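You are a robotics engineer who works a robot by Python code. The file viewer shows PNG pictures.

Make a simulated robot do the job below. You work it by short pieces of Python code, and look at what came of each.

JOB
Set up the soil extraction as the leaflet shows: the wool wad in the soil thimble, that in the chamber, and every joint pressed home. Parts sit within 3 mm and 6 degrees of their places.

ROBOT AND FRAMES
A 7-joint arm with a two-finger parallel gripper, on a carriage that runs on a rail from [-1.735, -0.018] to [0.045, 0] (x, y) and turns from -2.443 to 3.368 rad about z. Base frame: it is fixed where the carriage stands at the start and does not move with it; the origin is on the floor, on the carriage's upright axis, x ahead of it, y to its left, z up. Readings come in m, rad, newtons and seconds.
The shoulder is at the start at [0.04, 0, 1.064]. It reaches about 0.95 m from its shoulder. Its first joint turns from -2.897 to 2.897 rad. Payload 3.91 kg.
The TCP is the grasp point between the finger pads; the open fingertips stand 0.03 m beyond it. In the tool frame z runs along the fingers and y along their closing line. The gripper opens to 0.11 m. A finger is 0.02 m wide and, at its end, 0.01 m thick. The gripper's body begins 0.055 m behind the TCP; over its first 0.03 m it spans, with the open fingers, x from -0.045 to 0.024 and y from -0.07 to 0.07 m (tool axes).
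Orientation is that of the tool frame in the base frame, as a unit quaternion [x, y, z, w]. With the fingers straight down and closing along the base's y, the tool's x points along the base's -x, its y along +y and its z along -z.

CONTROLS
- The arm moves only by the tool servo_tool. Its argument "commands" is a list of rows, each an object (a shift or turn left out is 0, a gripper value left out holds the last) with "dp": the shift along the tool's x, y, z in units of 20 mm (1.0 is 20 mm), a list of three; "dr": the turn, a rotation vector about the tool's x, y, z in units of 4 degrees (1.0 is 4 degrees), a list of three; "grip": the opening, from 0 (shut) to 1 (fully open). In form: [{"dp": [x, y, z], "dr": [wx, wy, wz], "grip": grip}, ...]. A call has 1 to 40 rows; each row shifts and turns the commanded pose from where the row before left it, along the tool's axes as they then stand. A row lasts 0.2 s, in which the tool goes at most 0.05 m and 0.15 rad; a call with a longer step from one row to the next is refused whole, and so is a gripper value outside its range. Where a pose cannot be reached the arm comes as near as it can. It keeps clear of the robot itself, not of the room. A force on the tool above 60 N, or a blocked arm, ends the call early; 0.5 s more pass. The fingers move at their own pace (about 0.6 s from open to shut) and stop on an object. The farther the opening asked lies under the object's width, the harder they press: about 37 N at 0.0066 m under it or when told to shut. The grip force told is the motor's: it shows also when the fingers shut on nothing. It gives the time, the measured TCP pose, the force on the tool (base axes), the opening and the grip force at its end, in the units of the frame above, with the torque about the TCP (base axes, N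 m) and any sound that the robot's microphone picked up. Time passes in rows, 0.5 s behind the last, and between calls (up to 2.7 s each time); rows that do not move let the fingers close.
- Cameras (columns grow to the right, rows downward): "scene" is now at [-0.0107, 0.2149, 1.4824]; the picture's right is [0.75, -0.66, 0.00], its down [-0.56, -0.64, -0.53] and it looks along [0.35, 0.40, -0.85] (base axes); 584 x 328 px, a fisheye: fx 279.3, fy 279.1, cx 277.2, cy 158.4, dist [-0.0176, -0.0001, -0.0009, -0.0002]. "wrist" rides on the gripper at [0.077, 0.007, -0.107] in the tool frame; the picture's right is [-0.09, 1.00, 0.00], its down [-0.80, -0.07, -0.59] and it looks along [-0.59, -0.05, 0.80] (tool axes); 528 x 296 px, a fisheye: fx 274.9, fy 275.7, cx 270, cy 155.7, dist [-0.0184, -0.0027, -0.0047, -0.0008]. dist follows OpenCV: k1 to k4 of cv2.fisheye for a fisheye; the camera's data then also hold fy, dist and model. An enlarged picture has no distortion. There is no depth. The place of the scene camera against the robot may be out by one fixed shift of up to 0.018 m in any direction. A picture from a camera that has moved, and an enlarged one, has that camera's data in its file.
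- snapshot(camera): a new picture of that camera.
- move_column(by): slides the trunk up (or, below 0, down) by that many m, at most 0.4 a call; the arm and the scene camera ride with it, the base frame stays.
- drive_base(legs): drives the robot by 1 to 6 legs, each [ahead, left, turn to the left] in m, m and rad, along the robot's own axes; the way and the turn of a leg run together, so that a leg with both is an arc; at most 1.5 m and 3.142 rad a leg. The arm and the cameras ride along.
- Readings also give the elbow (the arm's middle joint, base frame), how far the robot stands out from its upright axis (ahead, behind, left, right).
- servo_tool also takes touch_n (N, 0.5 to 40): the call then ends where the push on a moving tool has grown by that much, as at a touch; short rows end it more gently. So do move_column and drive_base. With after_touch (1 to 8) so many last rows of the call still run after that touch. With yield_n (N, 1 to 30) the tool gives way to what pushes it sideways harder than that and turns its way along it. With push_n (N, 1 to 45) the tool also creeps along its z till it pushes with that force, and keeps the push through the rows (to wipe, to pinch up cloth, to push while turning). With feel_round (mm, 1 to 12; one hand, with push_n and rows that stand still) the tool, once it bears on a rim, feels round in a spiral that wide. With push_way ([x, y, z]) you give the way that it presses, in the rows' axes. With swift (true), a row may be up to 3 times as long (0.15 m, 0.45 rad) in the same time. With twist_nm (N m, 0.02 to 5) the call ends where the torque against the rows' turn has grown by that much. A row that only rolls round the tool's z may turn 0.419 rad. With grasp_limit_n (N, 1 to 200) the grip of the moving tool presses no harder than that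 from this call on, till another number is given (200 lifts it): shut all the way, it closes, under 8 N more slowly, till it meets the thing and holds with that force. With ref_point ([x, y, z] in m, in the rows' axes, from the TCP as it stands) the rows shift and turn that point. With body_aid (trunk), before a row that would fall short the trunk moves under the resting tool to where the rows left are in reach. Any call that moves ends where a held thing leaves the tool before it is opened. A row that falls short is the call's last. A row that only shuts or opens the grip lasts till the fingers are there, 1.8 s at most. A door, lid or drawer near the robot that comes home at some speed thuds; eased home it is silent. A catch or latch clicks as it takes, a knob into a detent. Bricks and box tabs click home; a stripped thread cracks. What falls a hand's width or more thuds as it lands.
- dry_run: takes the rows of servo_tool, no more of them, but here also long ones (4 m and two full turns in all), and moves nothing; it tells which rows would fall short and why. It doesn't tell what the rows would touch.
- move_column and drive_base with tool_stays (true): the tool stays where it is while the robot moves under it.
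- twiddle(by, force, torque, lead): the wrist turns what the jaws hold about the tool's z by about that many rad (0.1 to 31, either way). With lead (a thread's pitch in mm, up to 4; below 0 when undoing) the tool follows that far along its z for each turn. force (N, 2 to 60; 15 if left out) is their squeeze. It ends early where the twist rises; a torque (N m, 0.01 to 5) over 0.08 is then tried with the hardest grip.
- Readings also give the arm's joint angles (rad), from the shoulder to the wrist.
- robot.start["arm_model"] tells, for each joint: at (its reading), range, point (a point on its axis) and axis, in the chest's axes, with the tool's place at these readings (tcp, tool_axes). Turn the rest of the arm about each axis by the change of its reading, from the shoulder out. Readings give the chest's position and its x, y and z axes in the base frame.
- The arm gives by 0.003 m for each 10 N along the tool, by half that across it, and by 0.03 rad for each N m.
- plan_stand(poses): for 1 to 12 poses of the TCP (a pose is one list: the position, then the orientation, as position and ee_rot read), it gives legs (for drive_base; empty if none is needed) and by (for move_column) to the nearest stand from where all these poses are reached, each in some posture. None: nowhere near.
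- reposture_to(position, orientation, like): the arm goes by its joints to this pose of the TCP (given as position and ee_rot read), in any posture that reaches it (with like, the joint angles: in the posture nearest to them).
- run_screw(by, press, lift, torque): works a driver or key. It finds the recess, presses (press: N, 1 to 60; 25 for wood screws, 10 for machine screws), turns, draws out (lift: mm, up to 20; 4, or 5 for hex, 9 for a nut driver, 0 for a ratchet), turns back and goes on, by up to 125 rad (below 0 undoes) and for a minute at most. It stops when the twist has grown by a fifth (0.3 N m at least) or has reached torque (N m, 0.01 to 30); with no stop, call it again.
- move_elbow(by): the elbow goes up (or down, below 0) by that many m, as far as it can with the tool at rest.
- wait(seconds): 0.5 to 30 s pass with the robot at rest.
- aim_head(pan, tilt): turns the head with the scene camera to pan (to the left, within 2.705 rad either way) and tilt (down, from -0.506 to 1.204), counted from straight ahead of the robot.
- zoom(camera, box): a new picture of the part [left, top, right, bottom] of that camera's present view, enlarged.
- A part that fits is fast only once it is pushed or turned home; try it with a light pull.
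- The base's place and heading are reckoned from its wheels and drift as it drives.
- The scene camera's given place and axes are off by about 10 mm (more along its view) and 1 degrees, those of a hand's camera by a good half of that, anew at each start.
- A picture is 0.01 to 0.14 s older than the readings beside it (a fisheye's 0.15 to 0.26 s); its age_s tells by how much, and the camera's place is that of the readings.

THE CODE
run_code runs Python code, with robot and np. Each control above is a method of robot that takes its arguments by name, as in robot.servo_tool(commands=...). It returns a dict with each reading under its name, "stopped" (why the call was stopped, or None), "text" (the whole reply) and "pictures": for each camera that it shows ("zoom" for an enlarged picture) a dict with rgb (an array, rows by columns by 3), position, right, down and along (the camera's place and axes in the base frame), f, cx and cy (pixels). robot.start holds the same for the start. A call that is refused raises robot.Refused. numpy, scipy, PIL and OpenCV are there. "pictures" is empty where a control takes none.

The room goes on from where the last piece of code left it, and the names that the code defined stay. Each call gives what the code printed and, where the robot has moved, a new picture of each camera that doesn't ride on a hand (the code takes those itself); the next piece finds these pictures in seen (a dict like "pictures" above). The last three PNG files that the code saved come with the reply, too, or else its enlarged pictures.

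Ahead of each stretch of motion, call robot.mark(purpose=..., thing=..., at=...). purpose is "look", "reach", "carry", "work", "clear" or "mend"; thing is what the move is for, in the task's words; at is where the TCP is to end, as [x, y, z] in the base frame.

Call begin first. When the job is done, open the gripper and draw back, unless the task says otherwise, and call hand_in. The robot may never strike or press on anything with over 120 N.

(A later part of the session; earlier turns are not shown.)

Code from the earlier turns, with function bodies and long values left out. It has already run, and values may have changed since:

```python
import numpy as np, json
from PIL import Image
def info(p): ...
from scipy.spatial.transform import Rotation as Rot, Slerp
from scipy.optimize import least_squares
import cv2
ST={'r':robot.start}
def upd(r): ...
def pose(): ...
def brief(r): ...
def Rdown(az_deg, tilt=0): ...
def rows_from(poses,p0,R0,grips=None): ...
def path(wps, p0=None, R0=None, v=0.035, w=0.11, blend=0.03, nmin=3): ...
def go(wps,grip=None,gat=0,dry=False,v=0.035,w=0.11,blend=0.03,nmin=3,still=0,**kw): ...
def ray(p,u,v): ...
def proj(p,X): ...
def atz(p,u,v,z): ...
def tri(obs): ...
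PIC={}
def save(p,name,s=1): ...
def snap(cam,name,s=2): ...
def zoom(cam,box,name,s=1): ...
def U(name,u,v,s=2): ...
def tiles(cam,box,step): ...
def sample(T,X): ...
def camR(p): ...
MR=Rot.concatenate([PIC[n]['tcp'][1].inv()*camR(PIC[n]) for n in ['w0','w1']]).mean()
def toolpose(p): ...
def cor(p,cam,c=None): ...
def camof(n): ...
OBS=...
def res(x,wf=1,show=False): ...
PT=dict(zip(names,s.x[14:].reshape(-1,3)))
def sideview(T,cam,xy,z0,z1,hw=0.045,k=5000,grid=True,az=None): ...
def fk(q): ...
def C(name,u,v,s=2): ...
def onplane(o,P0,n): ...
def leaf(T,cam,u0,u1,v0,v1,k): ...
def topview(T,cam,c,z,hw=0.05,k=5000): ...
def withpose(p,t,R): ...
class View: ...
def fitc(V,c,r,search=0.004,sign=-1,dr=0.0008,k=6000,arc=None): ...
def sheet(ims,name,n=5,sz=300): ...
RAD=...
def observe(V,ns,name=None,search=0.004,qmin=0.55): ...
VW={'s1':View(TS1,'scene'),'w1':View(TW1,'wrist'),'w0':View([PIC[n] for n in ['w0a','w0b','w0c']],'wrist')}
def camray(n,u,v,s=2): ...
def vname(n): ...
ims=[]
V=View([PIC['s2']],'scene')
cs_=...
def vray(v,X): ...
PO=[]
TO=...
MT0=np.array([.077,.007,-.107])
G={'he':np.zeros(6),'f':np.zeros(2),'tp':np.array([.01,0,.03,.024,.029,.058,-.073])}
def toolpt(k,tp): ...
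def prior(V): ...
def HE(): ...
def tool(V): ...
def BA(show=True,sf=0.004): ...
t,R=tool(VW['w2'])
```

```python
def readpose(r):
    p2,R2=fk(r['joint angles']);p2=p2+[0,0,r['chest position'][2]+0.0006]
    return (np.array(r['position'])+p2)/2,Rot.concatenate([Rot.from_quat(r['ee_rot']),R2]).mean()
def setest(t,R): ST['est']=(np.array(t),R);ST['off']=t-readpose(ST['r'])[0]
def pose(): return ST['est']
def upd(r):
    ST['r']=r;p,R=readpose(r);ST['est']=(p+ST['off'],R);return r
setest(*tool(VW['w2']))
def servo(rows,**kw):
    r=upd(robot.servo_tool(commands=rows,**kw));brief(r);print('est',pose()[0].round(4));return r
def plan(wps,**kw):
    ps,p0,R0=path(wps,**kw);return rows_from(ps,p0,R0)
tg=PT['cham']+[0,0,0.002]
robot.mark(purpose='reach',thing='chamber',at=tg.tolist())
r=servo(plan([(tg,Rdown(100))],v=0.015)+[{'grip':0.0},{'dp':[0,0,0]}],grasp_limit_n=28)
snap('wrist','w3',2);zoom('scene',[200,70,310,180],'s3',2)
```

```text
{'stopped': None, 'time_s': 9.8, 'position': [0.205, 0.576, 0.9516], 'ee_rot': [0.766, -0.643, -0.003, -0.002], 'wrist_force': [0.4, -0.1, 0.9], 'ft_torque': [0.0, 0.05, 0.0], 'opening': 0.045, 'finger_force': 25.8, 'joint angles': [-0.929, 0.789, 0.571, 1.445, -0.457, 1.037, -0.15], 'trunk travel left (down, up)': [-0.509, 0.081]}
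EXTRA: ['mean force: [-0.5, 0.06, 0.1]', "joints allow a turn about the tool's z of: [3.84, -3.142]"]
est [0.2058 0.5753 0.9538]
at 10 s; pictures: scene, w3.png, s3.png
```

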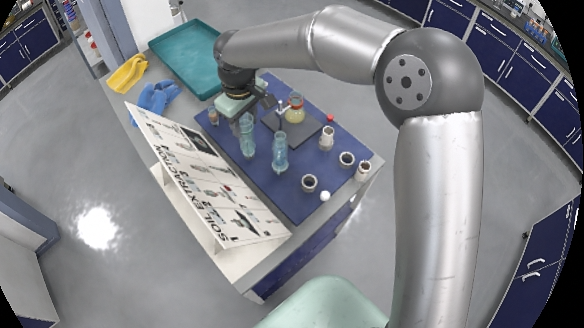

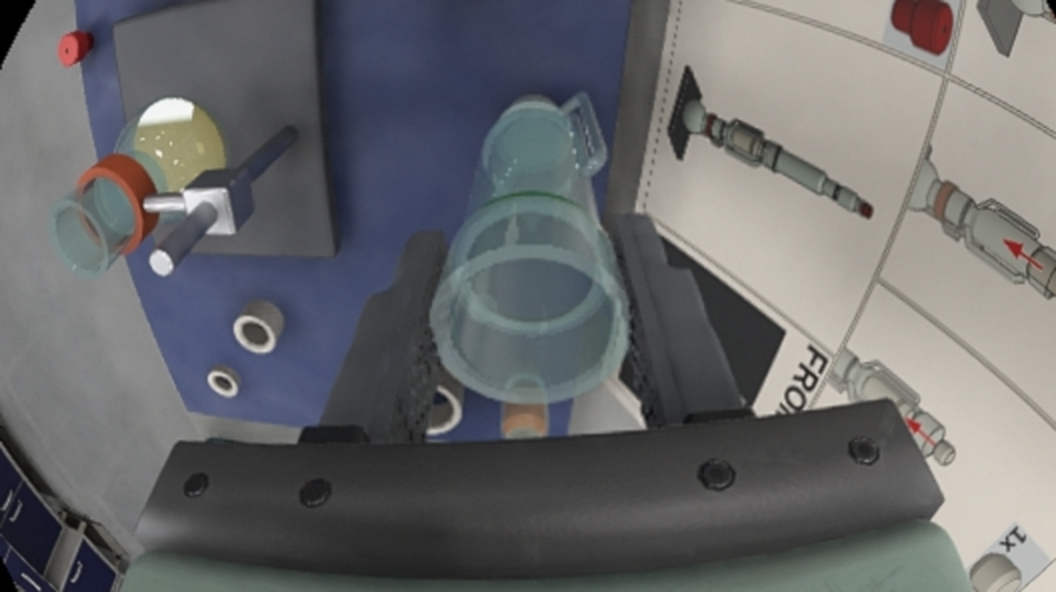

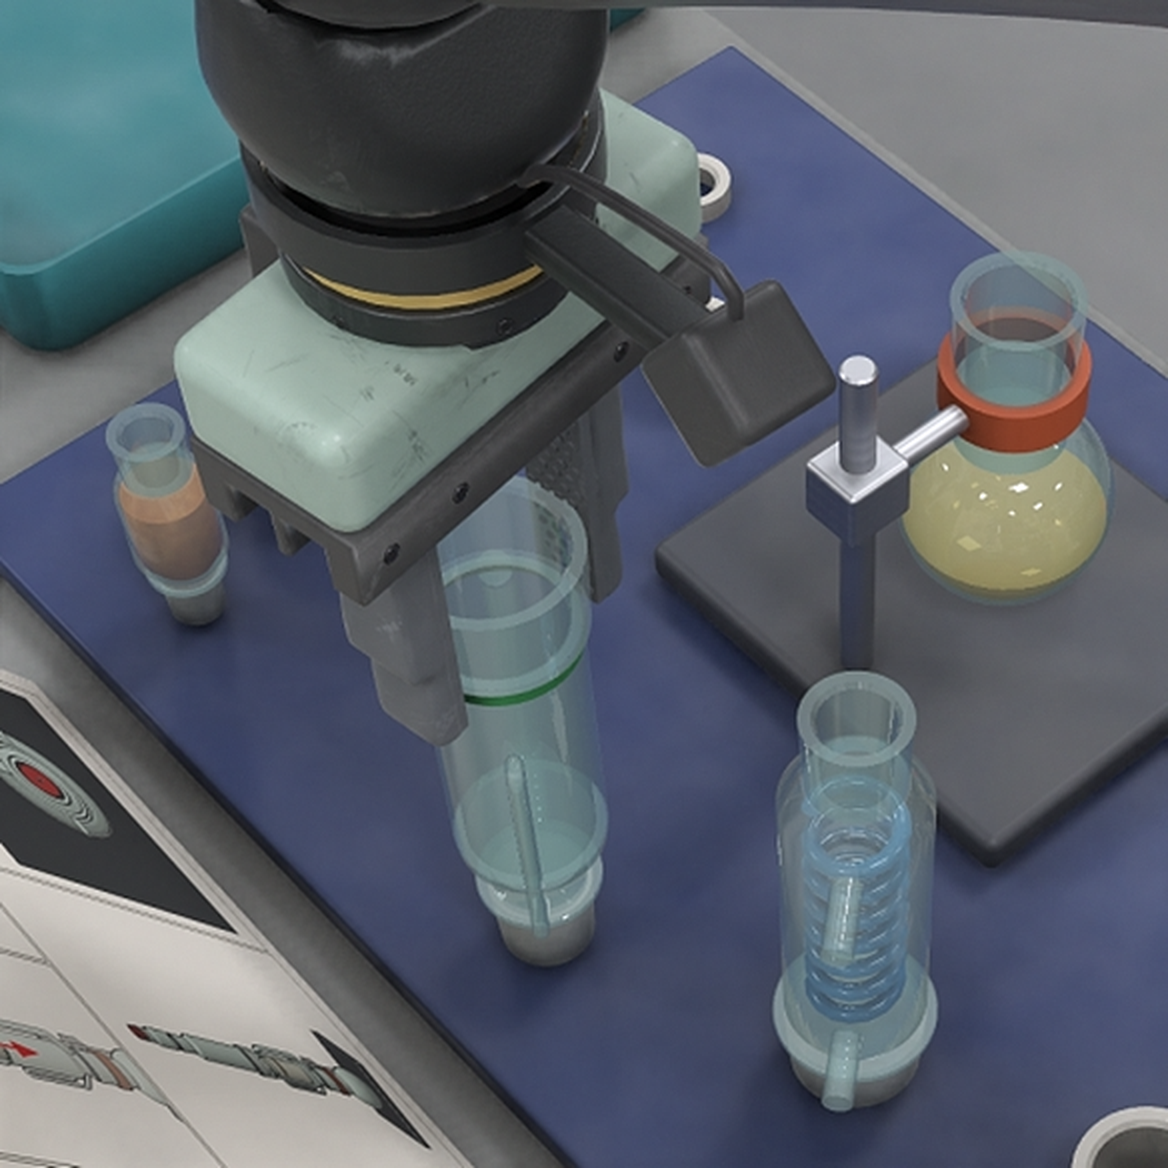

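```python
def zoomat(cam,full,t,R,X,rad,minbox=60):
    q=withpose(full,t,R);uv=proj(q,X);h=max(minbox/2,rad/np.linalg.norm(X-t)*q['f']*1.15);Hh,W=full['rgb'].shape[:2]
    if not(-5<uv[0]<W+5 and -5<uv[1]<Hh+5): return None
    b=[max(0,uv[0]-h),max(0,uv[1]-h),min(W,uv[0]+h),min(Hh,uv[1]+h)]
    return robot.zoom(camera=cam,box=[float(x) for x in b])['pictures']['zoom']
def hidden(X,t,R,op):
    # is X hidden from the wrist camera by the gripper?
    c=HE()[0];x=R.inv().apply(X-t);P=c+np.linspace(0,1,400)[:,None]*(x-c)
    body=(P[:,0]<.024)&(abs(P[:,1])<.058)&(P[:,2]<-.055)&(P[:,0]>-.045)
    fing=(abs(P[:,0])<.011)&(abs(P[:,1])>op/2)&(abs(P[:,1])<op/2+.015)&(P[:,2]<.031)
    return (body|fing).any()
def pnp(V,st,sr):
    t0,R0=V.t.copy(),V.R
    def f(x):
        R=R0*Rot.from_rotvec(x[3:]);o=[]
        for n,(d,ra) in V.obs.items():
            e=R.inv().apply(PT[n]-t0-x[:3]);D=np.linalg.norm(e);o+=list((e-d*D)/0.00015)+[(RAD[n]-ra*D)/0.0001]
        return np.r_[o,(t0+x[:3]-V.t0)/st,(V.R0.inv()*R).as_rotvec()/sr]
    s=least_squares(f,np.zeros(6),x_scale=0.001,loss='soft_l1',f_scale=2);V.t=t0+s.x[:3];V.R=R0*Rot.from_rotvec(s.x[3:]);return s.cost
STATIC=['ringA','ringB','ringD','ringE','ringF','blank','rod','flask','soil','wad','cond','dry']
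def locate(name,extra=[],feats=None,sheetname=None):
    full=snap('wrist',name,0);t,R=pose();ht,hR=HE();ct=t+R.apply(ht);cR=R*hR;T=[];ns=[]
    for n in (feats or STATIC):
        if hidden(PT[n],t,R,ST['r']['opening']):continue
        p=zoomat('wrist',full,ct,cR,PT[n],RAD[n]+0.014)
        if p is not None:T.append(p);ns.append(n)
    for X,rad in extra:
        p=zoomat('wrist',full,ct,cR,np.array(X),rad)
        if p is not None:T.append(p)
    V=View(T,'wrist');V.r=ST['r'];V.t=V.t0=ct;V.R=V.R0=cR;V.full=full
    import io,contextlib
    with contextlib.redirect_stdout(io.StringIO()): observe(V,ns,None,0.006,0.5)
    pnp(V,0.002,0.003);V.obs={};observe(V,ns,sheetname,0.0012,0.55);c=pnp(V,0.002,0.003);VW[name]=V
    t2,R2=tool(V);print(name,len(V.obs),'cost',round(c,1),'true',t2.round(4),'shift',((t2-t)*1000).round(1),np.degrees((R2*R.inv()).as_rotvec()).round(2));setest(t2,R2);print('off',(ST['off']*1000).round(1));return V
def sview(items,ref='s1'):
    full=robot.snapshot(camera='scene')['pictures']['scene'];t,R=VW[ref].t,VW[ref].R
    T=[zoomat('scene',full,t,R,np.array(X),rad) for X,rad in items];V=View([p for p in T if p is not None],'scene');V.t=V.t0=t;V.R=V.R0=R;V.full=full;return V
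V=locate('w3',[(PT['cham'],0.035),(PT['cham']-[0,0,.13],0.04)])
t,R=pose()
c,r_,q,im1=fitc(V,PT['cham'],RAD['cham'],sign=0);print('wrist',(c-PT['cham'])*1000,r_,q)
S=sview([(PT['cham'],0.04),(PT['cham']-[0,0,.13],0.05)]);c,r_,q,im2=fitc(S,PT['cham'],RAD['cham']);print('scene',(c-PT['cham'])*1000,r_,q)
print('in tool',R.inv().apply(PT['cham']-t),R.inv().apply([0,0,-1]))
def side(V,xy,z0,z1,hw=0.045,k=5000,rings=[],grid=True):
    o=V.t;d=np.array([xy[0]-o[0],xy[1]-o[1],0]);d/=np.linalg.norm(d);rt=np.array([d[1],-d[0],0]);c0=np.array([xy[0],xy[1],0])
    a=np.arange(-hw,hw,1/k);z=np.arange(z1,z0,-1/k);im=np.ascontiguousarray(sample(V.P(),c0+a[None,:,None]*rt+z[:,None,None]*np.array([0,0,1.])))
    if grid:
      for zz in np.arange(np.ceil(z0*100),z1*100):
        y=int(round((z1-zz/100)*k));cv2.putText(im,'%d'%(zz*10),(0,y-2),0,0.4,(255,255,0),1)
        for aa in np.arange(-int(hw*100),int(hw*100)+1): cv2.drawMarker(im,(int(round((aa/100+hw)*k)),y),(255,0,0) if aa else (255,255,0),0,5,1)
    for c,r in rings:
        for th in np.linspace(0,2*np.pi,40,endpoint=False):
            X=np.array(c)+r*np.array([np.cos(th),np.sin(th),0]);X=o+(X-o)*((c0-o)@d)/((X-o)@d)
            cv2.circle(im,(int(round(((X-c0)@rt+hw)*k)),int(round((z1-X[2])*k))),1,(255,0,255),-1)
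    return im
ch=PT['cham'];rg=[([ch[0],ch[1],0.788],0.012),([ch[0],ch[1],0.815],0.017),([ch[0],ch[1],0.843],0.0203)]
Image.fromarray(np.hstack([side(V,ch,0.72,0.88,0.035,7000,rg),side(S,ch,0.72,0.88,0.035,7000,rg)])).save('a.png')
Image.fromarray(np.hstack([VW[v].top(PT['flask'],PT['flask'][2],0.025,10000) for v in ['s1','w1','w3']])).save('b.png')
```

```text
ringD [-0.1 -0.1] 15.15 1.0 | ringE [0.1 0. ] 12.75 1.0 | rod [0.1 0. ] 5.07 0.76 | flask [ 0.1 -0.3] 18.56 0.4 | 
w3 3 cost 2.3 true [0.205  0.5769 0.9505] shift [-0.8  1.6 -3.3] [ 0.06 -0.01  0.  ]
off [-0.2  1.1 -1.3]
wrist [-0.29233584  0.19660419  0.        ] 0.02373619927359617 0.7222222222222222
scene [ 0.47419584 -0.14134775  0.        ] 0.023475167456741993 0.4666666666666667
in tool [-0.00174983 -0.0003454  -0.00332812] [ 0.00769582 -0.00105133  0.99996983]
at 10 s; pictures: a.png, b.png
```

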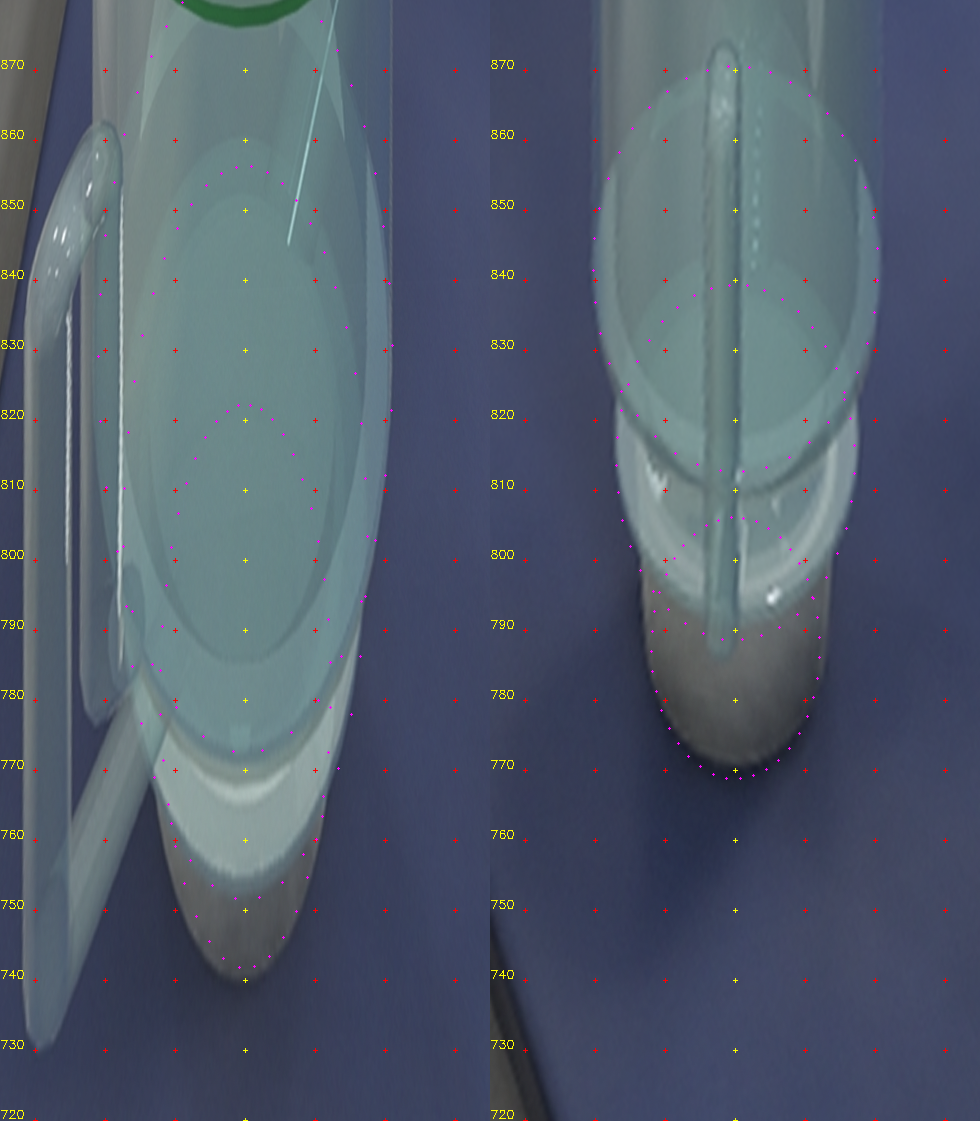

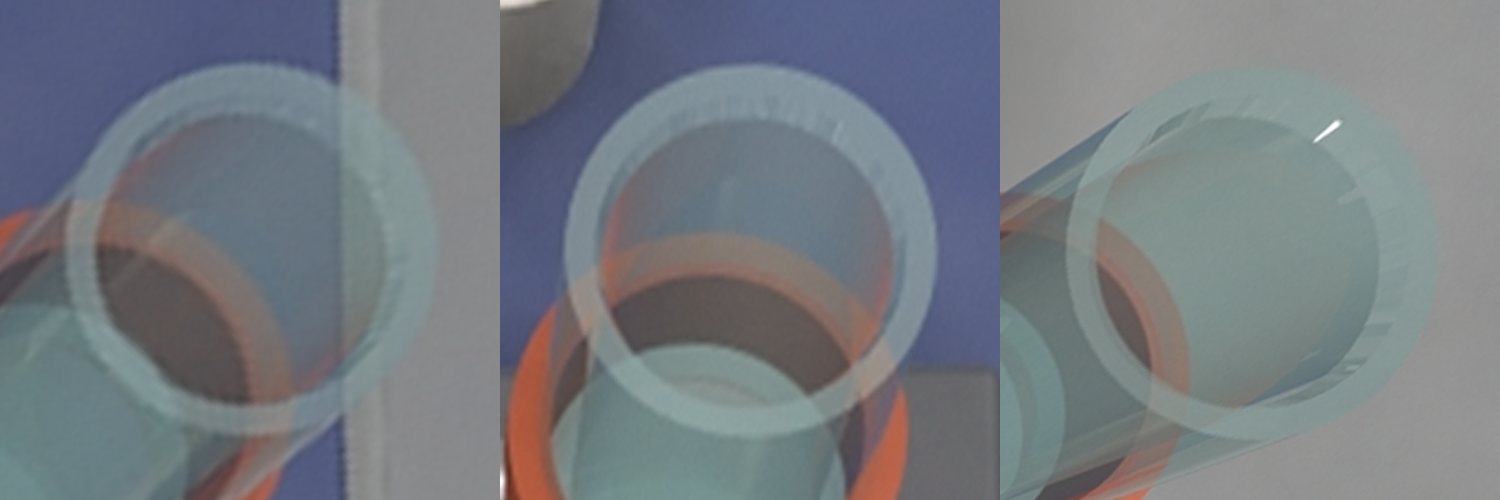

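```python
STILL={'dp':[0,0,0]}
t,R=pose();HOLD={'bot':R.inv().apply([ch[0],ch[1],0.788]-t),'top':R.inv().apply(ch-t)}
R1=Rot.from_euler('z',34.8,degrees=True)*R
fl=PT['flask'].copy()
tg=fl+[0,0,0.008]-R1.apply(HOLD['bot'])
robot.mark(purpose='carry',thing='chamber',at=(tg-[0,0,0.032]).tolist())
rows=plan([(t+[0,0,0.04],R),(np.array([0.235,0.579,1.122]),Rot.from_euler('z',10,degrees=True)*R),(np.r_[tg[:2],1.122],R1),(tg,R1)],v=0.022,blend=0.03)
r=servo(rows+[STILL]*2)
V=locate('w4',[(fl+[0,0,0.02],0.04),(fl+[0,0,0.174],0.035)],feats=['ringD','ringE','ringF','rod','cond','dry','ringA'])
t,R=pose();b=t+R.apply(HOLD['bot']);tp_=t+R.apply(HOLD['top']);print('tg',tg,'bot-fl',(b-fl)*1000,'top-fl',(tp_-fl)*1000)
S=sview([(fl,0.05),(fl+[0,0,.07],0.05),(fl+[0,0,.15],0.05)])
def ax(h): return b+(tp_-b)/np.linalg.norm(tp_-b)*h
rg=[(ax(0),0.0115),(ax(0.027),0.017),(ax(0.055),0.0203),(fl,0.0186),(tp_,0.0236)]
Image.fromarray(np.hstack([side(V,fl,0.83,0.99,0.04,7000,rg),side(S,fl,0.86,1.02,0.04,7000,rg),side(S,fl,0.97,1.13,0.04,7000,rg)][:2])).save('a.png')
save(PIC['w4'],'w4',2)
```

```text
{'stopped': None, 'time_s': 14.1, 'position': [0.3864, 0.5846, 1.081], 'ee_rot': [0.925, -0.381, -0.002, 0.0], 'wrist_force': [-0.8, 0.8, -2.1], 'ft_torque': [0.0, 0.01, -0.01], 'opening': 0.045, 'finger_force': 25.5, 'joint angles': [-0.791, 0.948, 0.679, 0.77, -0.532, 1.548, -1.117], 'trunk travel left (down, up)': [-0.509, 0.081]}
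EXTRA: ['mean force: [0.43, -0.2, -1.32]', "joints allow a turn about the tool's z of: [4.363, -1.92]"]
est [0.3858 0.5854 1.0799]
ringD [-0.1  0. ] 15.13 0.94 | ringE [-0.1  0.1] 12.74 1.0 | ringF [ 0.1 -0. ] 24.93 0.88 | rod [ 0.1 -0. ] 4.92 0.94 | cond [0.6 0.3] 12.97 0.41 | dry [ 0.2 -0.1] 10.92 0.36 | ringA [-0.  -0.1] 20.33 0.99 | 
w4 5 cost 1.8 true [0.3867 0.5857 1.0794] shift [ 0.8  0.2 -0.6] [ 0.02 -0.04 -0.12]
off [ 0.6  1.3 -1.9]
tg [0.38586072 0.5842576  1.07991166] bot-fl [1.42543467 1.05149883 7.46603787] top-fl [  0.81372657   1.40986448 173.28841707]
at 14 s; pictures: scene, a.png, w4.png
```

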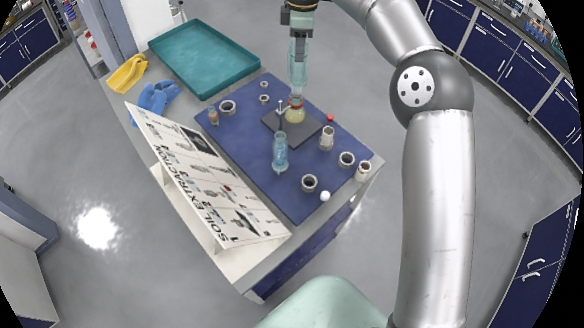

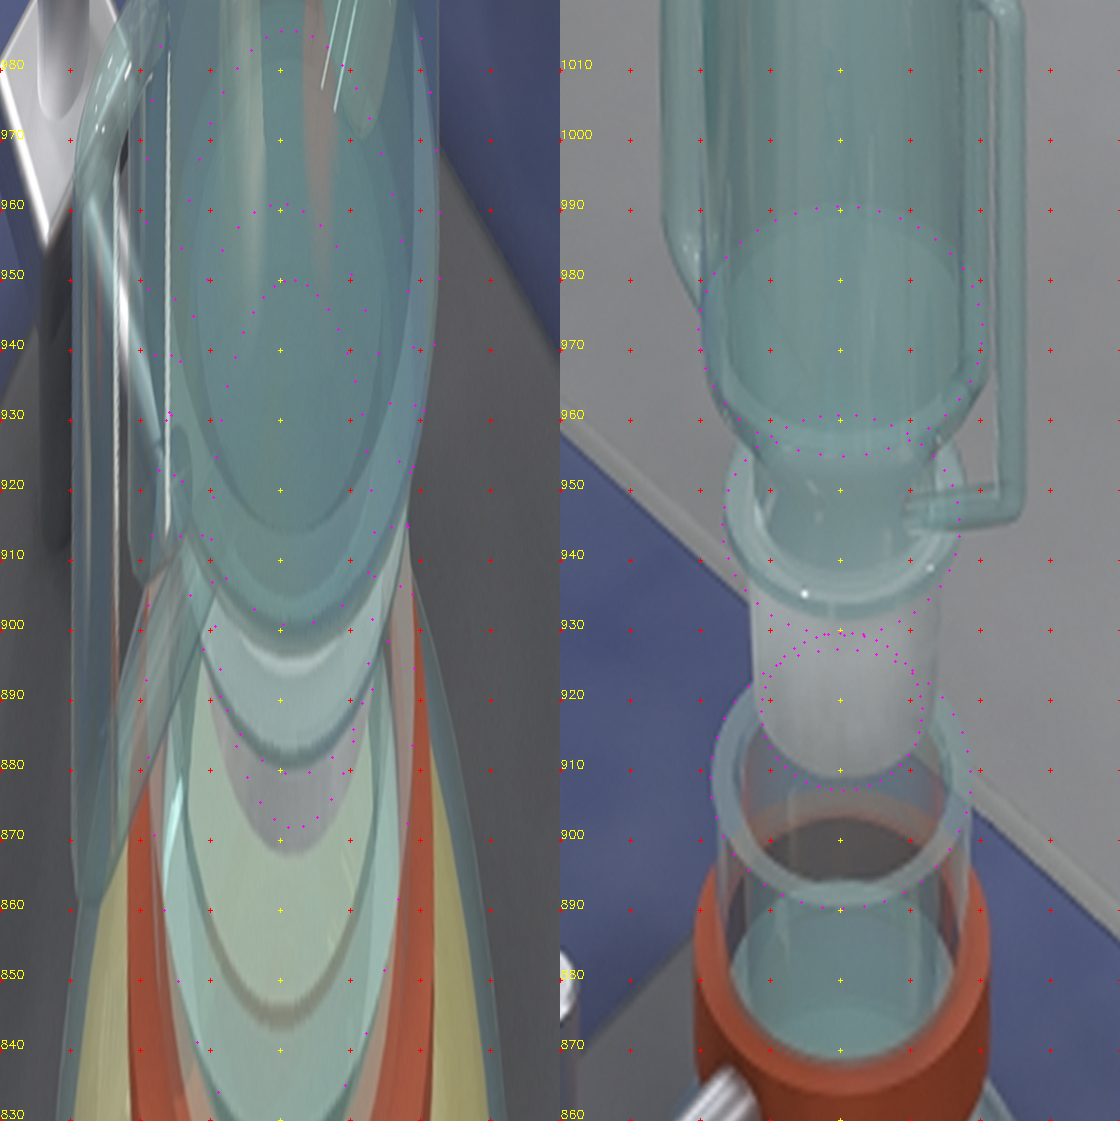

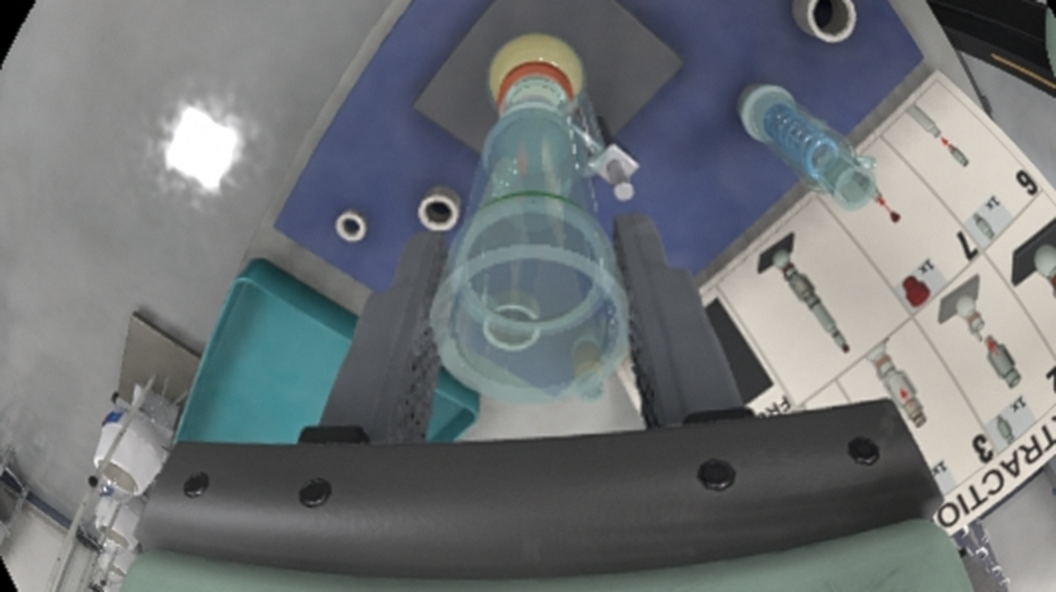

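```python
t,R=pose();d=np.array([-0.0015,-0.0009,0])
robot.mark(purpose='carry',thing='chamber',at=(t+d-[0,0,0.033]).tolist())
r=servo(plan([(t+d-[0,0,0.006],R),(t+d-[0,0,0.038],R)],v=0.003,blend=0.003),touch_n=4)
def show_ch(name):
    V=locate(name,[(fl+[0,0,0.02],0.04),(fl+[0,0,0.145],0.035)],feats=['ringD','ringE','ringF','rod','ringA'])
    t,R=pose();b=t+R.apply(HOLD['bot']);tp_=t+R.apply(HOLD['top']);print('bot-fl',(b-fl)*1000,'top-fl',(tp_-fl)*1000)
    S=sview([(fl,0.05),(fl+[0,0,.07],0.05),(fl+[0,0,.15],0.05)])
    Image.fromarray(np.hstack([side(V,fl,0.83,0.99,0.04,7000),side(S,fl,0.84,1.0,0.04,7000)[:1121]])).save('a.png') if side(V,fl,0.83,0.99,0.04,7000).shape==side(S,fl,0.84,1.0,0.04,7000).shape else Image.fromarray(side(S,fl,0.84,1.0,0.04,7000)).save('a.png')
show_ch('w5')
```

```text
{'stopped': None, 'time_s': 17.4, 'position': [0.3842, 0.583, 1.0437], 'ee_rot': [0.925, -0.381, -0.002, -0.001], 'wrist_force': [0.6, -0.3, 2.6], 'ft_torque': [0.01, -0.01, -0.05], 'opening': 0.045, 'finger_force': 25.1, 'joint angles': [-0.766, 0.953, 0.672, 0.874, -0.532, 1.45, -1.091], 'trunk travel left (down, up)': [-0.509, 0.081]}
EXTRA: ["joints allow a turn about the tool's z of: [4.363, -2.094]"]
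est [0.3852 0.5845 1.0424]
ringE [-0.1 -0. ] 12.74 1.0 | ringF [0.1 0. ] 24.97 1.0 | ringA [ 0. -0.] 20.3 1.0 | 
w5 3 cost 0.8 true [0.3852 0.5845 1.0438] shift [ 0.1 -0.   1.4] [ 0.05 -0.02 -0.09]
off [ 0.7  1.3 -0.5]
bot-fl [ -0.07574343   0.26030464 -28.10076334] top-fl [ -0.64991445   0.25336183 137.72213718]
at 17 s; pictures: scene, a.png
```

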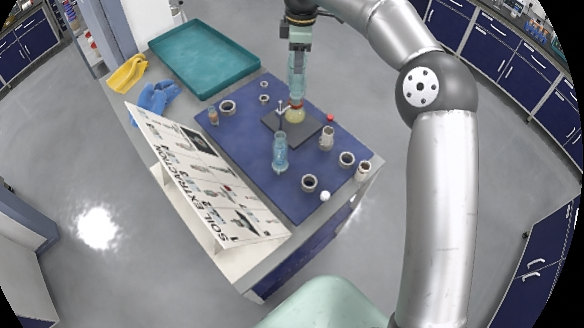

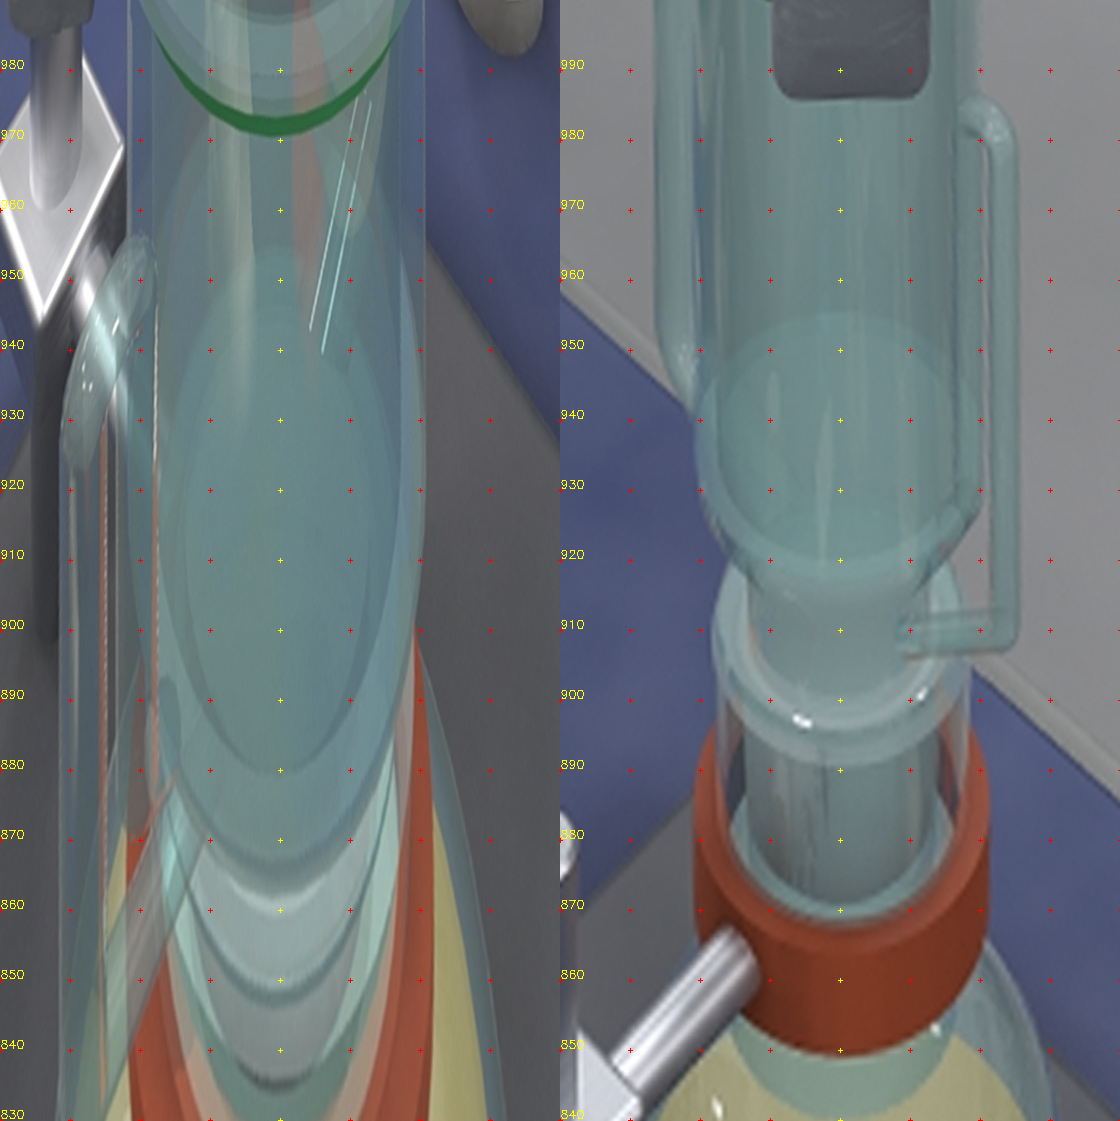

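```python
robot.mark(purpose='work',thing='chamber',at=pose()[0].tolist())
r=servo([STILL]*8,push_n=20)
show_ch('w6')
```

```text
{'stopped': None, 'time_s': 19.1, 'position': [0.3852, 0.5821, 1.044], 'ee_rot': [0.924, -0.381, -0.004, -0.003], 'wrist_force': [1.3, 2.1, 19.2], 'ft_torque': [-0.16, 0.1, 0.04], 'opening': 0.045, 'finger_force': 26.3, 'joint angles': [-0.766, 0.955, 0.67, 0.874, -0.531, 1.447, -1.093], 'trunk travel left (down, up)': [-0.509, 0.081]}
EXTRA: ['mean force: [1.52, 1.0, 16.21]', "joints allow a turn about the tool's z of: [4.363, -2.094]", 'heard: snap']
est [0.3861 0.5842 1.0434]
ringE [-0.1  0. ] 12.73 1.0 | ringF [0.1 0. ] 24.97 1.0 | ringA [-0.  -0.1] 20.33 1.0 | 
w6 3 cost 0.9 true [0.3861 0.5841 1.0425] shift [ 0.1 -0.  -1. ] [ 0.09 -0.04 -0.07]
off [ 0.7  1.3 -1.4]
bot-fl [  0.64554352   0.462039   -29.4556558 ] top-fl [ 2.38005329e-01 -1.29864492e-01  1.36366682e+02]
at 19 s; pictures: scene, a.png
```

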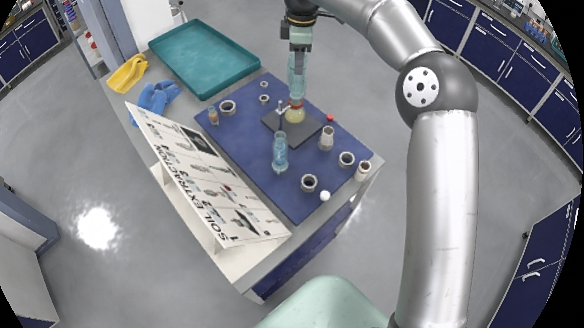

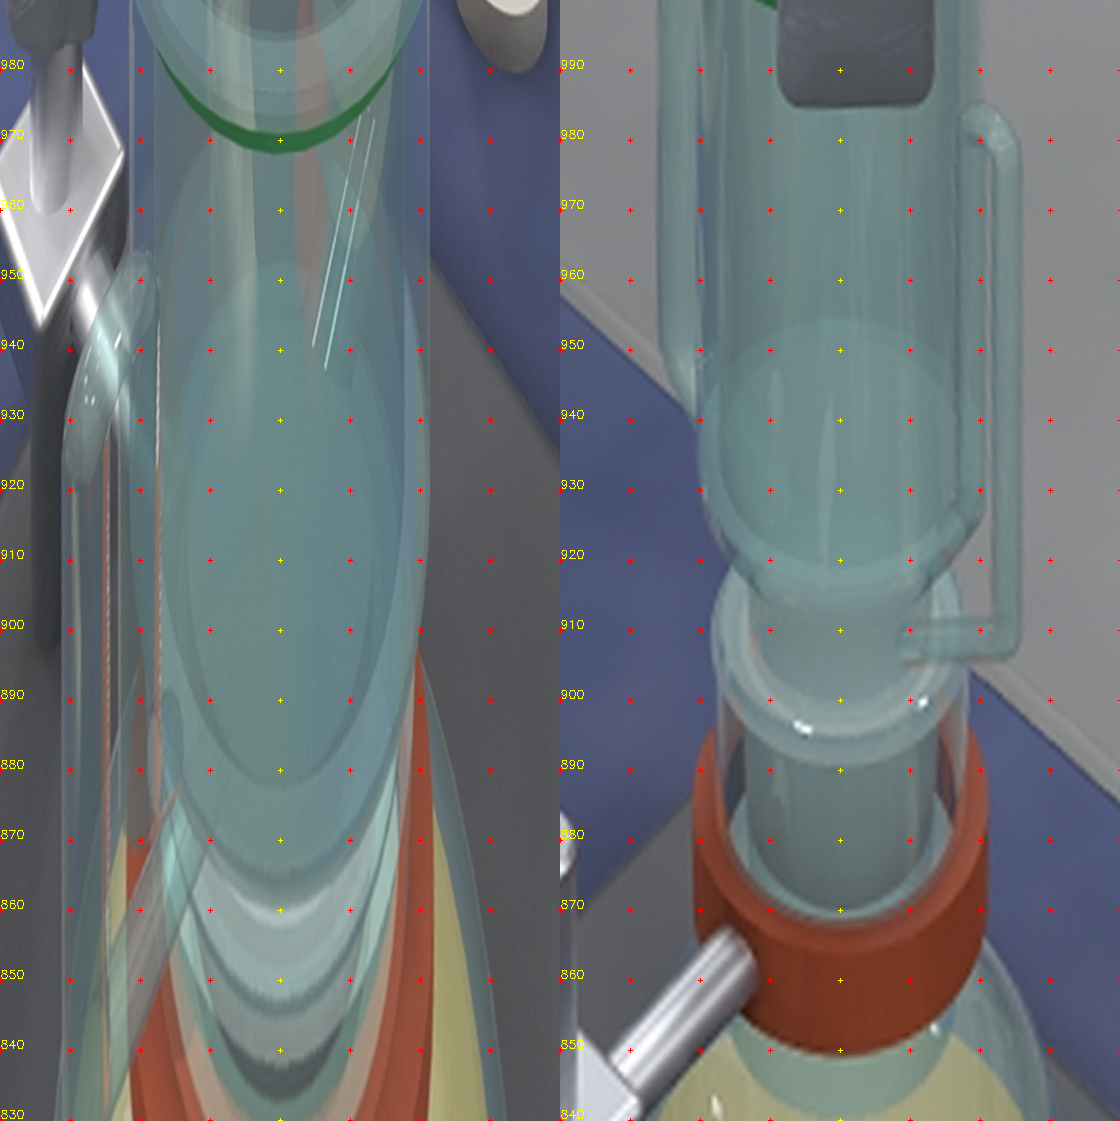

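```python
def up(mm,n=1): return [{'dp':(pose()[1].inv().apply([0,0,mm/1000/n])/0.02).tolist()}]*n
r=servo(up(2)+[STILL]*3)
fz=r['mean force'][2]
if fz>-3:
    r=servo(up(min(7,(fz+5)*0.3),2)+[STILL]*4)
```

```text
{'stopped': None, 'time_s': 20.0, 'position': [0.3853, 0.5822, 1.044], 'ee_rot': [0.924, -0.381, -0.004, -0.003], 'wrist_force': [0.8, 0.9, 15.5], 'ft_torque': [-0.09, 0.05, 0.02], 'opening': 0.045, 'finger_force': 25.7, 'joint angles': [-0.766, 0.955, 0.67, 0.874, -0.531, 1.447, -1.094], 'trunk travel left (down, up)': [-0.509, 0.081]}
EXTRA: ['mean force: [0.93, 1.18, 14.48]', "joints allow a turn about the tool's z of: [4.363, -2.094]"]
est [0.3862 0.5842 1.0425]
{'stopped': None, 'time_s': 21.3, 'position': [0.3854, 0.5822, 1.044], 'ee_rot': [0.924, -0.381, -0.004, -0.003], 'wrist_force': [-2.4, -1.4, 3.6], 'ft_torque': [0.06, 0.0, 0.03], 'opening': 0.045, 'finger_force': 25.3, 'joint angles': [-0.766, 0.953, 0.668, 0.874, -0.529, 1.447, -1.094], 'trunk travel left (down, up)': [-0.509, 0.081]}
EXTRA: ['mean force: [-2.45, -1.45, 3.1]', "joints allow a turn about the tool's z of: [4.363, -2.094]"]
est [0.3864 0.5841 1.043 ]
at 21 s; pictures: scene
```

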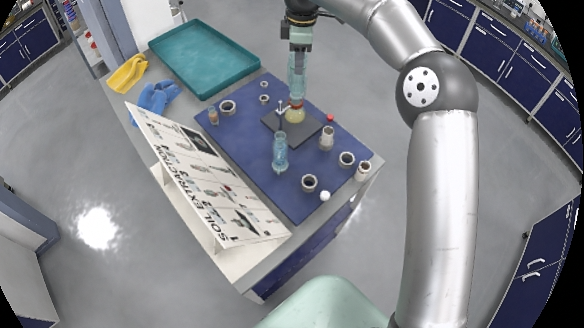

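```python
def sh(mm,n=1): return [{'dp':(pose()[1].inv().apply(np.array(mm)/1000/n)/0.02).tolist()}]*n
r=servo(sh([-0.8,-0.6,4],2)+[STILL]*3)
show_ch('w7')
```

```text
{'stopped': None, 'time_s': 22.4, 'position': [0.3853, 0.5821, 1.044], 'ee_rot': [0.924, -0.381, -0.004, -0.003], 'wrist_force': [-0.3, 3.7, -1.2], 'ft_torque': [0.05, -0.04, 0.02], 'opening': 0.045, 'finger_force': 26.5, 'joint angles': [-0.763, 0.949, 0.67, 0.883, -0.527, 1.443, -1.093], 'trunk travel left (down, up)': [-0.509, 0.081]}
EXTRA: ['mean force: [-0.19, 3.44, -1.68]', "joints allow a turn about the tool's z of: [4.363, -2.094]"]
est [0.3857 0.5837 1.0431]
ringE [-0.1 -0. ] 12.74 1.0 | ringF [0.1 0.1] 24.97 1.0 | ringA [ 0. -0.] 20.32 1.0 | 
w7 3 cost 0.7 true [0.3861 0.584  1.0424] shift [ 0.4  0.3 -0.6] [ 0.06 -0.06 -0.1 ]
off [ 1.1  1.6 -2. ]
bot-fl [  0.59909976   0.39170318 -29.45768273] top-fl [  0.21593151  -0.2831796  136.36439593]
at 22 s; pictures: scene, a.png
```

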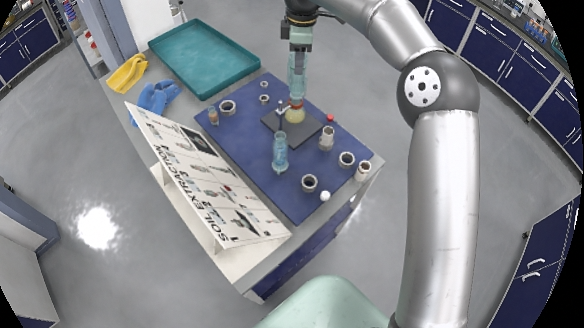

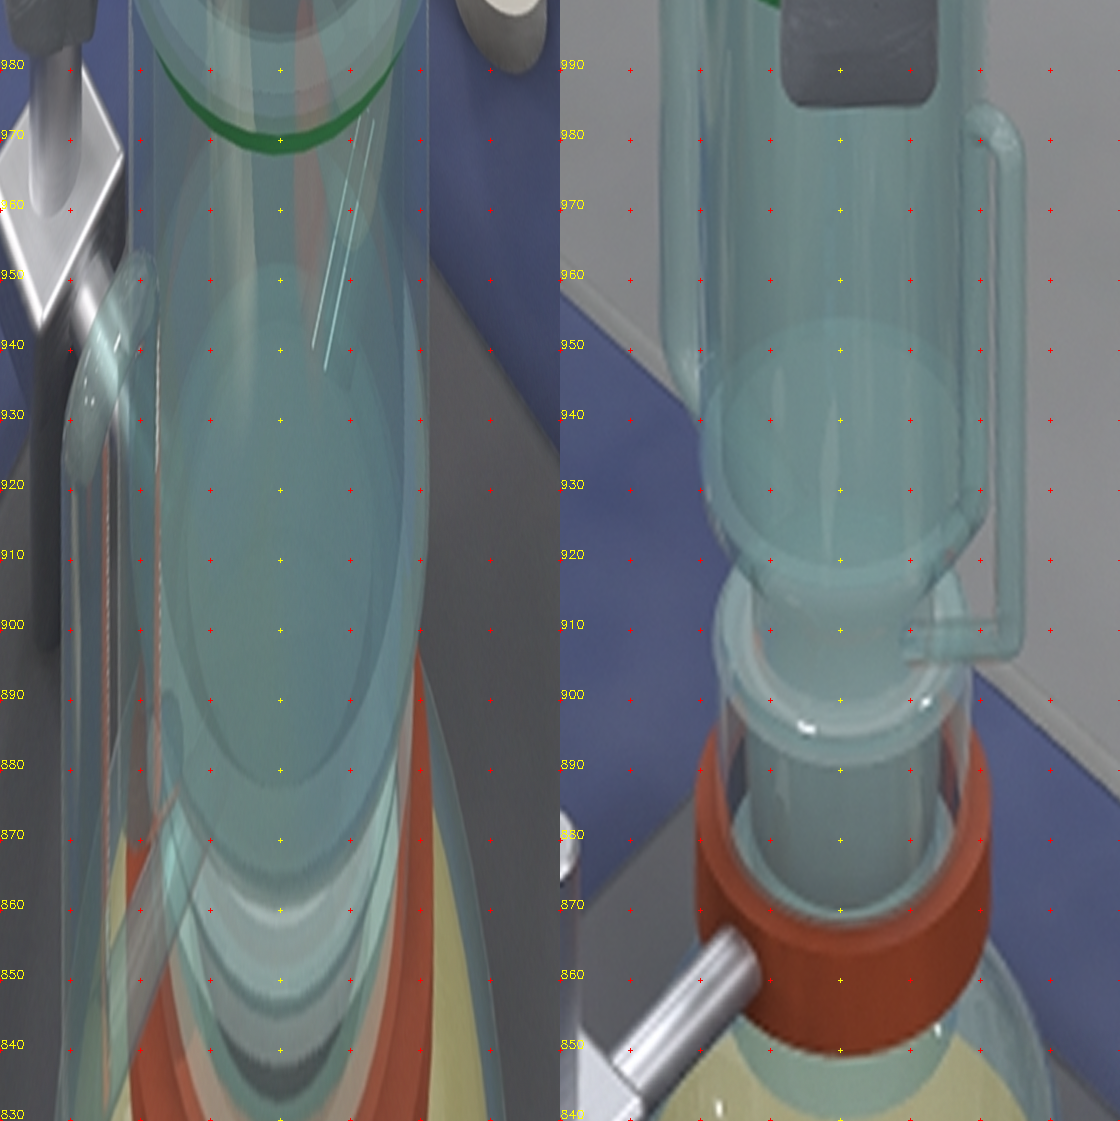

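```python
r=servo(sh([0,0.5,3],2)+[STILL]*3)
```

```text
{'stopped': None, 'time_s': 23.5, 'position': [0.3852, 0.5828, 1.049], 'ee_rot': [0.924, -0.381, -0.002, 0.001], 'wrist_force': [0.3, 0.5, 0.1], 'ft_torque': [-0.02, -0.02, -0.03], 'opening': 0.045, 'finger_force': 25.6, 'joint angles': [-0.77, 0.951, 0.668, 0.864, -0.529, 1.461, -1.096], 'trunk travel left (down, up)': [-0.509, 0.081]}
EXTRA: ['mean force: [0.18, -0.09, -1.15]', "joints allow a turn about the tool's z of: [4.363, -2.094]", 'heard: pop']
est [0.3862 0.5845 1.0472]
at 24 s; pictures: scene
```

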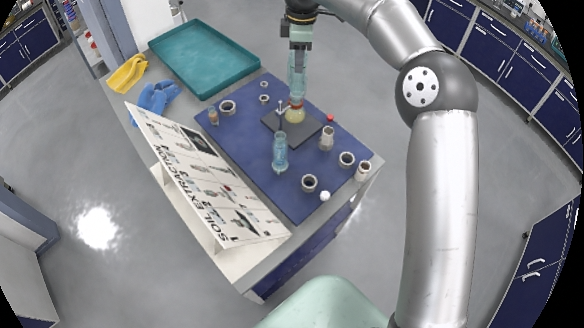

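```python
V=locate('w8',feats=['ringE','ringF','ringA'])
t,R=pose()
def upright(R,axis):
    a=R.apply(axis/np.linalg.norm(axis));w=np.cross(a,[0,0,1.]);return Rot.from_rotvec(w)*R
R1=upright(R,HOLD['top']-HOLD['bot']);seat=fl-[0,0,0.029]-R1.apply(HOLD['bot']);print(t,seat)
robot.mark(purpose='mend',thing='chamber',at=seat.tolist())
r=servo(plan([(seat+[0,0,0.033],R1)],v=0.01)+plan([(seat+[0,0,0.006],R1)],p0=seat+[0,0,0.033],R0=R1,v=0.008))
r=servo(up(-7,4),touch_n=5)
r=servo([STILL]*8,push_n=20)
show_ch('w9')
```

```text
ringE [-0.1  0. ] 12.72 1.0 | ringF [0.1 0. ] 24.93 1.0 | ringA [-0. -0.] 20.33 0.99 | 
w8 3 cost 1.0 true [0.386  0.5845 1.0473] shift [-0.2 -0.   0.1] [ 0.11  0.03 -0.08]
off [ 0.8  1.6 -1.9]
[0.38600891 0.58453587 1.04727542] [0.38586739 0.58426203 1.04291166]
{'stopped': None, 'time_s': 26.0, 'position': [0.386, 0.5833, 1.052], 'ee_rot': [0.924, -0.382, -0.002, 0.001], 'wrist_force': [-0.3, 0.5, -0.8], 'ft_torque': [0.04, -0.01, -0.02], 'opening': 0.045, 'finger_force': 25.7, 'joint angles': [-0.775, 0.949, 0.663, 0.855, -0.522, 1.468, -1.098], 'trunk travel left (down, up)': [-0.509, 0.081]}
EXTRA: ["joints allow a turn about the tool's z of: [4.363, -2.094]"]
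est [0.386  0.5851 1.0504]
{'stopped': None, 'time_s': 27.2, 'position': [0.386, 0.5834, 1.0452], 'ee_rot': [0.924, -0.382, -0.003, 0.001], 'wrist_force': [1.1, 0.3, 1.7], 'ft_torque': [-0.02, -0.23, 0.05], 'opening': 0.045, 'finger_force': 25.9, 'joint angles': [-0.771, 0.955, 0.661, 0.864, -0.522, 1.457, -1.098], 'trunk travel left (down, up)': [-0.509, 0.081]}
EXTRA: ["joints allow a turn about the tool's z of: [4.363, -2.094]"]
est [0.3868 0.5849 1.0436]
{'stopped': None, 'time_s': 29.0, 'position': [0.3853, 0.5834, 1.0447], 'ee_rot': [0.924, -0.382, -0.004, -0.001], 'wrist_force': [2.4, -2.0, 18.2], 'ft_torque': [-0.01, -0.08, 0.06], 'opening': 0.045, 'finger_force': 26.0, 'joint angles': [-0.77, 0.955, 0.661, 0.871, -0.52, 1.447, -1.098], 'trunk travel left (down, up)': [-0.509, 0.081]}
EXTRA: ['mean force: [2.27, -1.85, 16.24]', "joints allow a turn about the tool's z of: [4.363, -2.094]", 'heard: snap']
est [0.386  0.5853 1.0422]
ringE [-0.1 -0. ] 12.72 1.0 | ringF [0.1 0.1] 24.95 1.0 | ringA [-0.  -0.1] 20.34 1.0 | 
w9 3 cost 1.5 true [0.3862 0.5847 1.0425] shift [ 0.2 -0.6  0.3] [ 0.14 -0.03 -0.03]
off [ 1.1  0.9 -1.6]
bot-fl [  0.25112079   0.92873114 -29.4122336 ] top-fl [  0.34193211   0.44481479 136.41093014]
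at 29 s; pictures: scene, a.png
```

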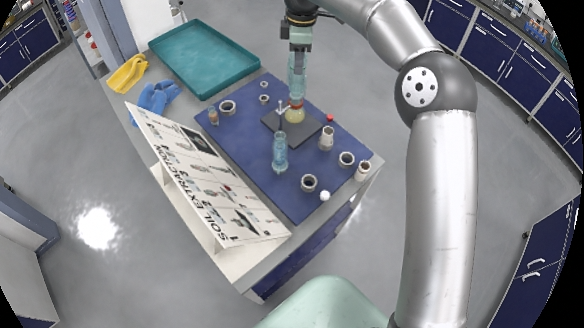

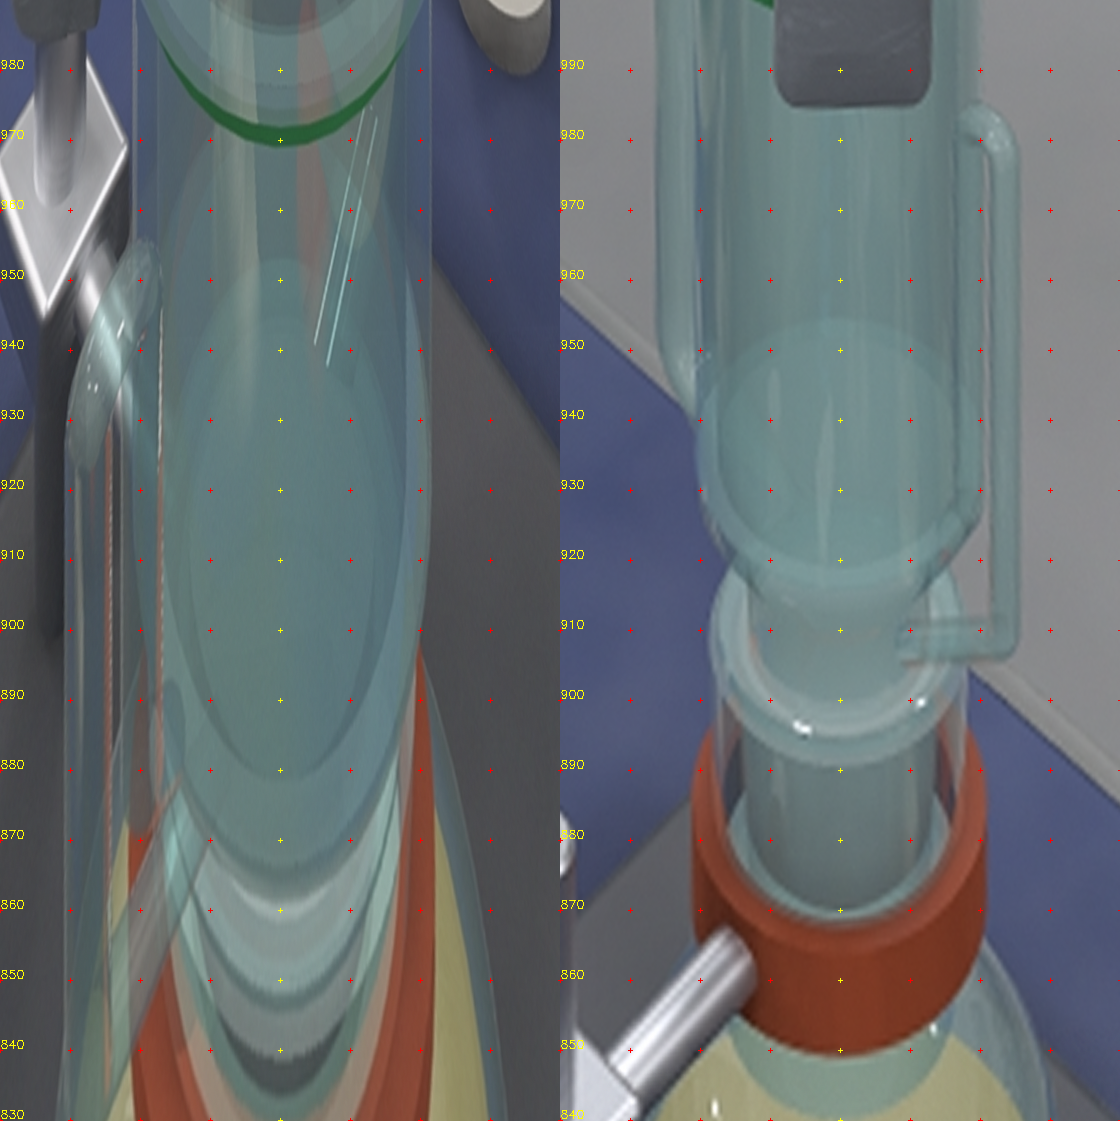

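```python
def qservo(rows,**kw):
    r=upd(robot.servo_tool(commands=rows,**kw));print(r['time_s'],r['stopped'],r['position'],'F',r.get('mean force',r['wrist_force']),r['ft_torque'],'op',r['opening'],r['finger_force'],[l for l in r['text'].split('\n') if 'heard' in l]);return r
def lightpull(first,goal,nmax=5):
    r=qservo(sh(first,3)+[STILL]*4)
    for i in range(nmax):
        F=np.array(r['mean force'])
        if F[2]<=goal+0.5 or 'heard' in r['text']:break
        d=np.r_[np.clip(F[:2]*0.08,-.3,.3),np.clip((F[2]-goal)*0.45,0.6,2.5)];print(d.round(2))
        r=qservo(sh(d)+[STILL]*4)
    return r
robot.mark(purpose='work',thing='chamber',at=pose()[0].tolist())
r=lightpull([0,-0.3,8.5],-3.2)
```

```text
30.5 None [0.3854, 0.5835, 1.0447] F [0.2, -2.07, 3.17] [0.16, -0.19, 0.04] op 0.045 26.1 []
[ 0.02 -0.17  2.5 ]
31.6 None [0.3854, 0.5835, 1.0447] F [-0.33, -2.26, -0.38] [0.19, -0.19, 0.04] op 0.045 25.3 []
[-0.03 -0.18  1.27]
32.7 None [0.3854, 0.5835, 1.0447] F [0.8, -0.1, -5.59] [0.24, -0.2, 0.0] op 0.045 25.9 []
at 33 s; pictures: scene
```

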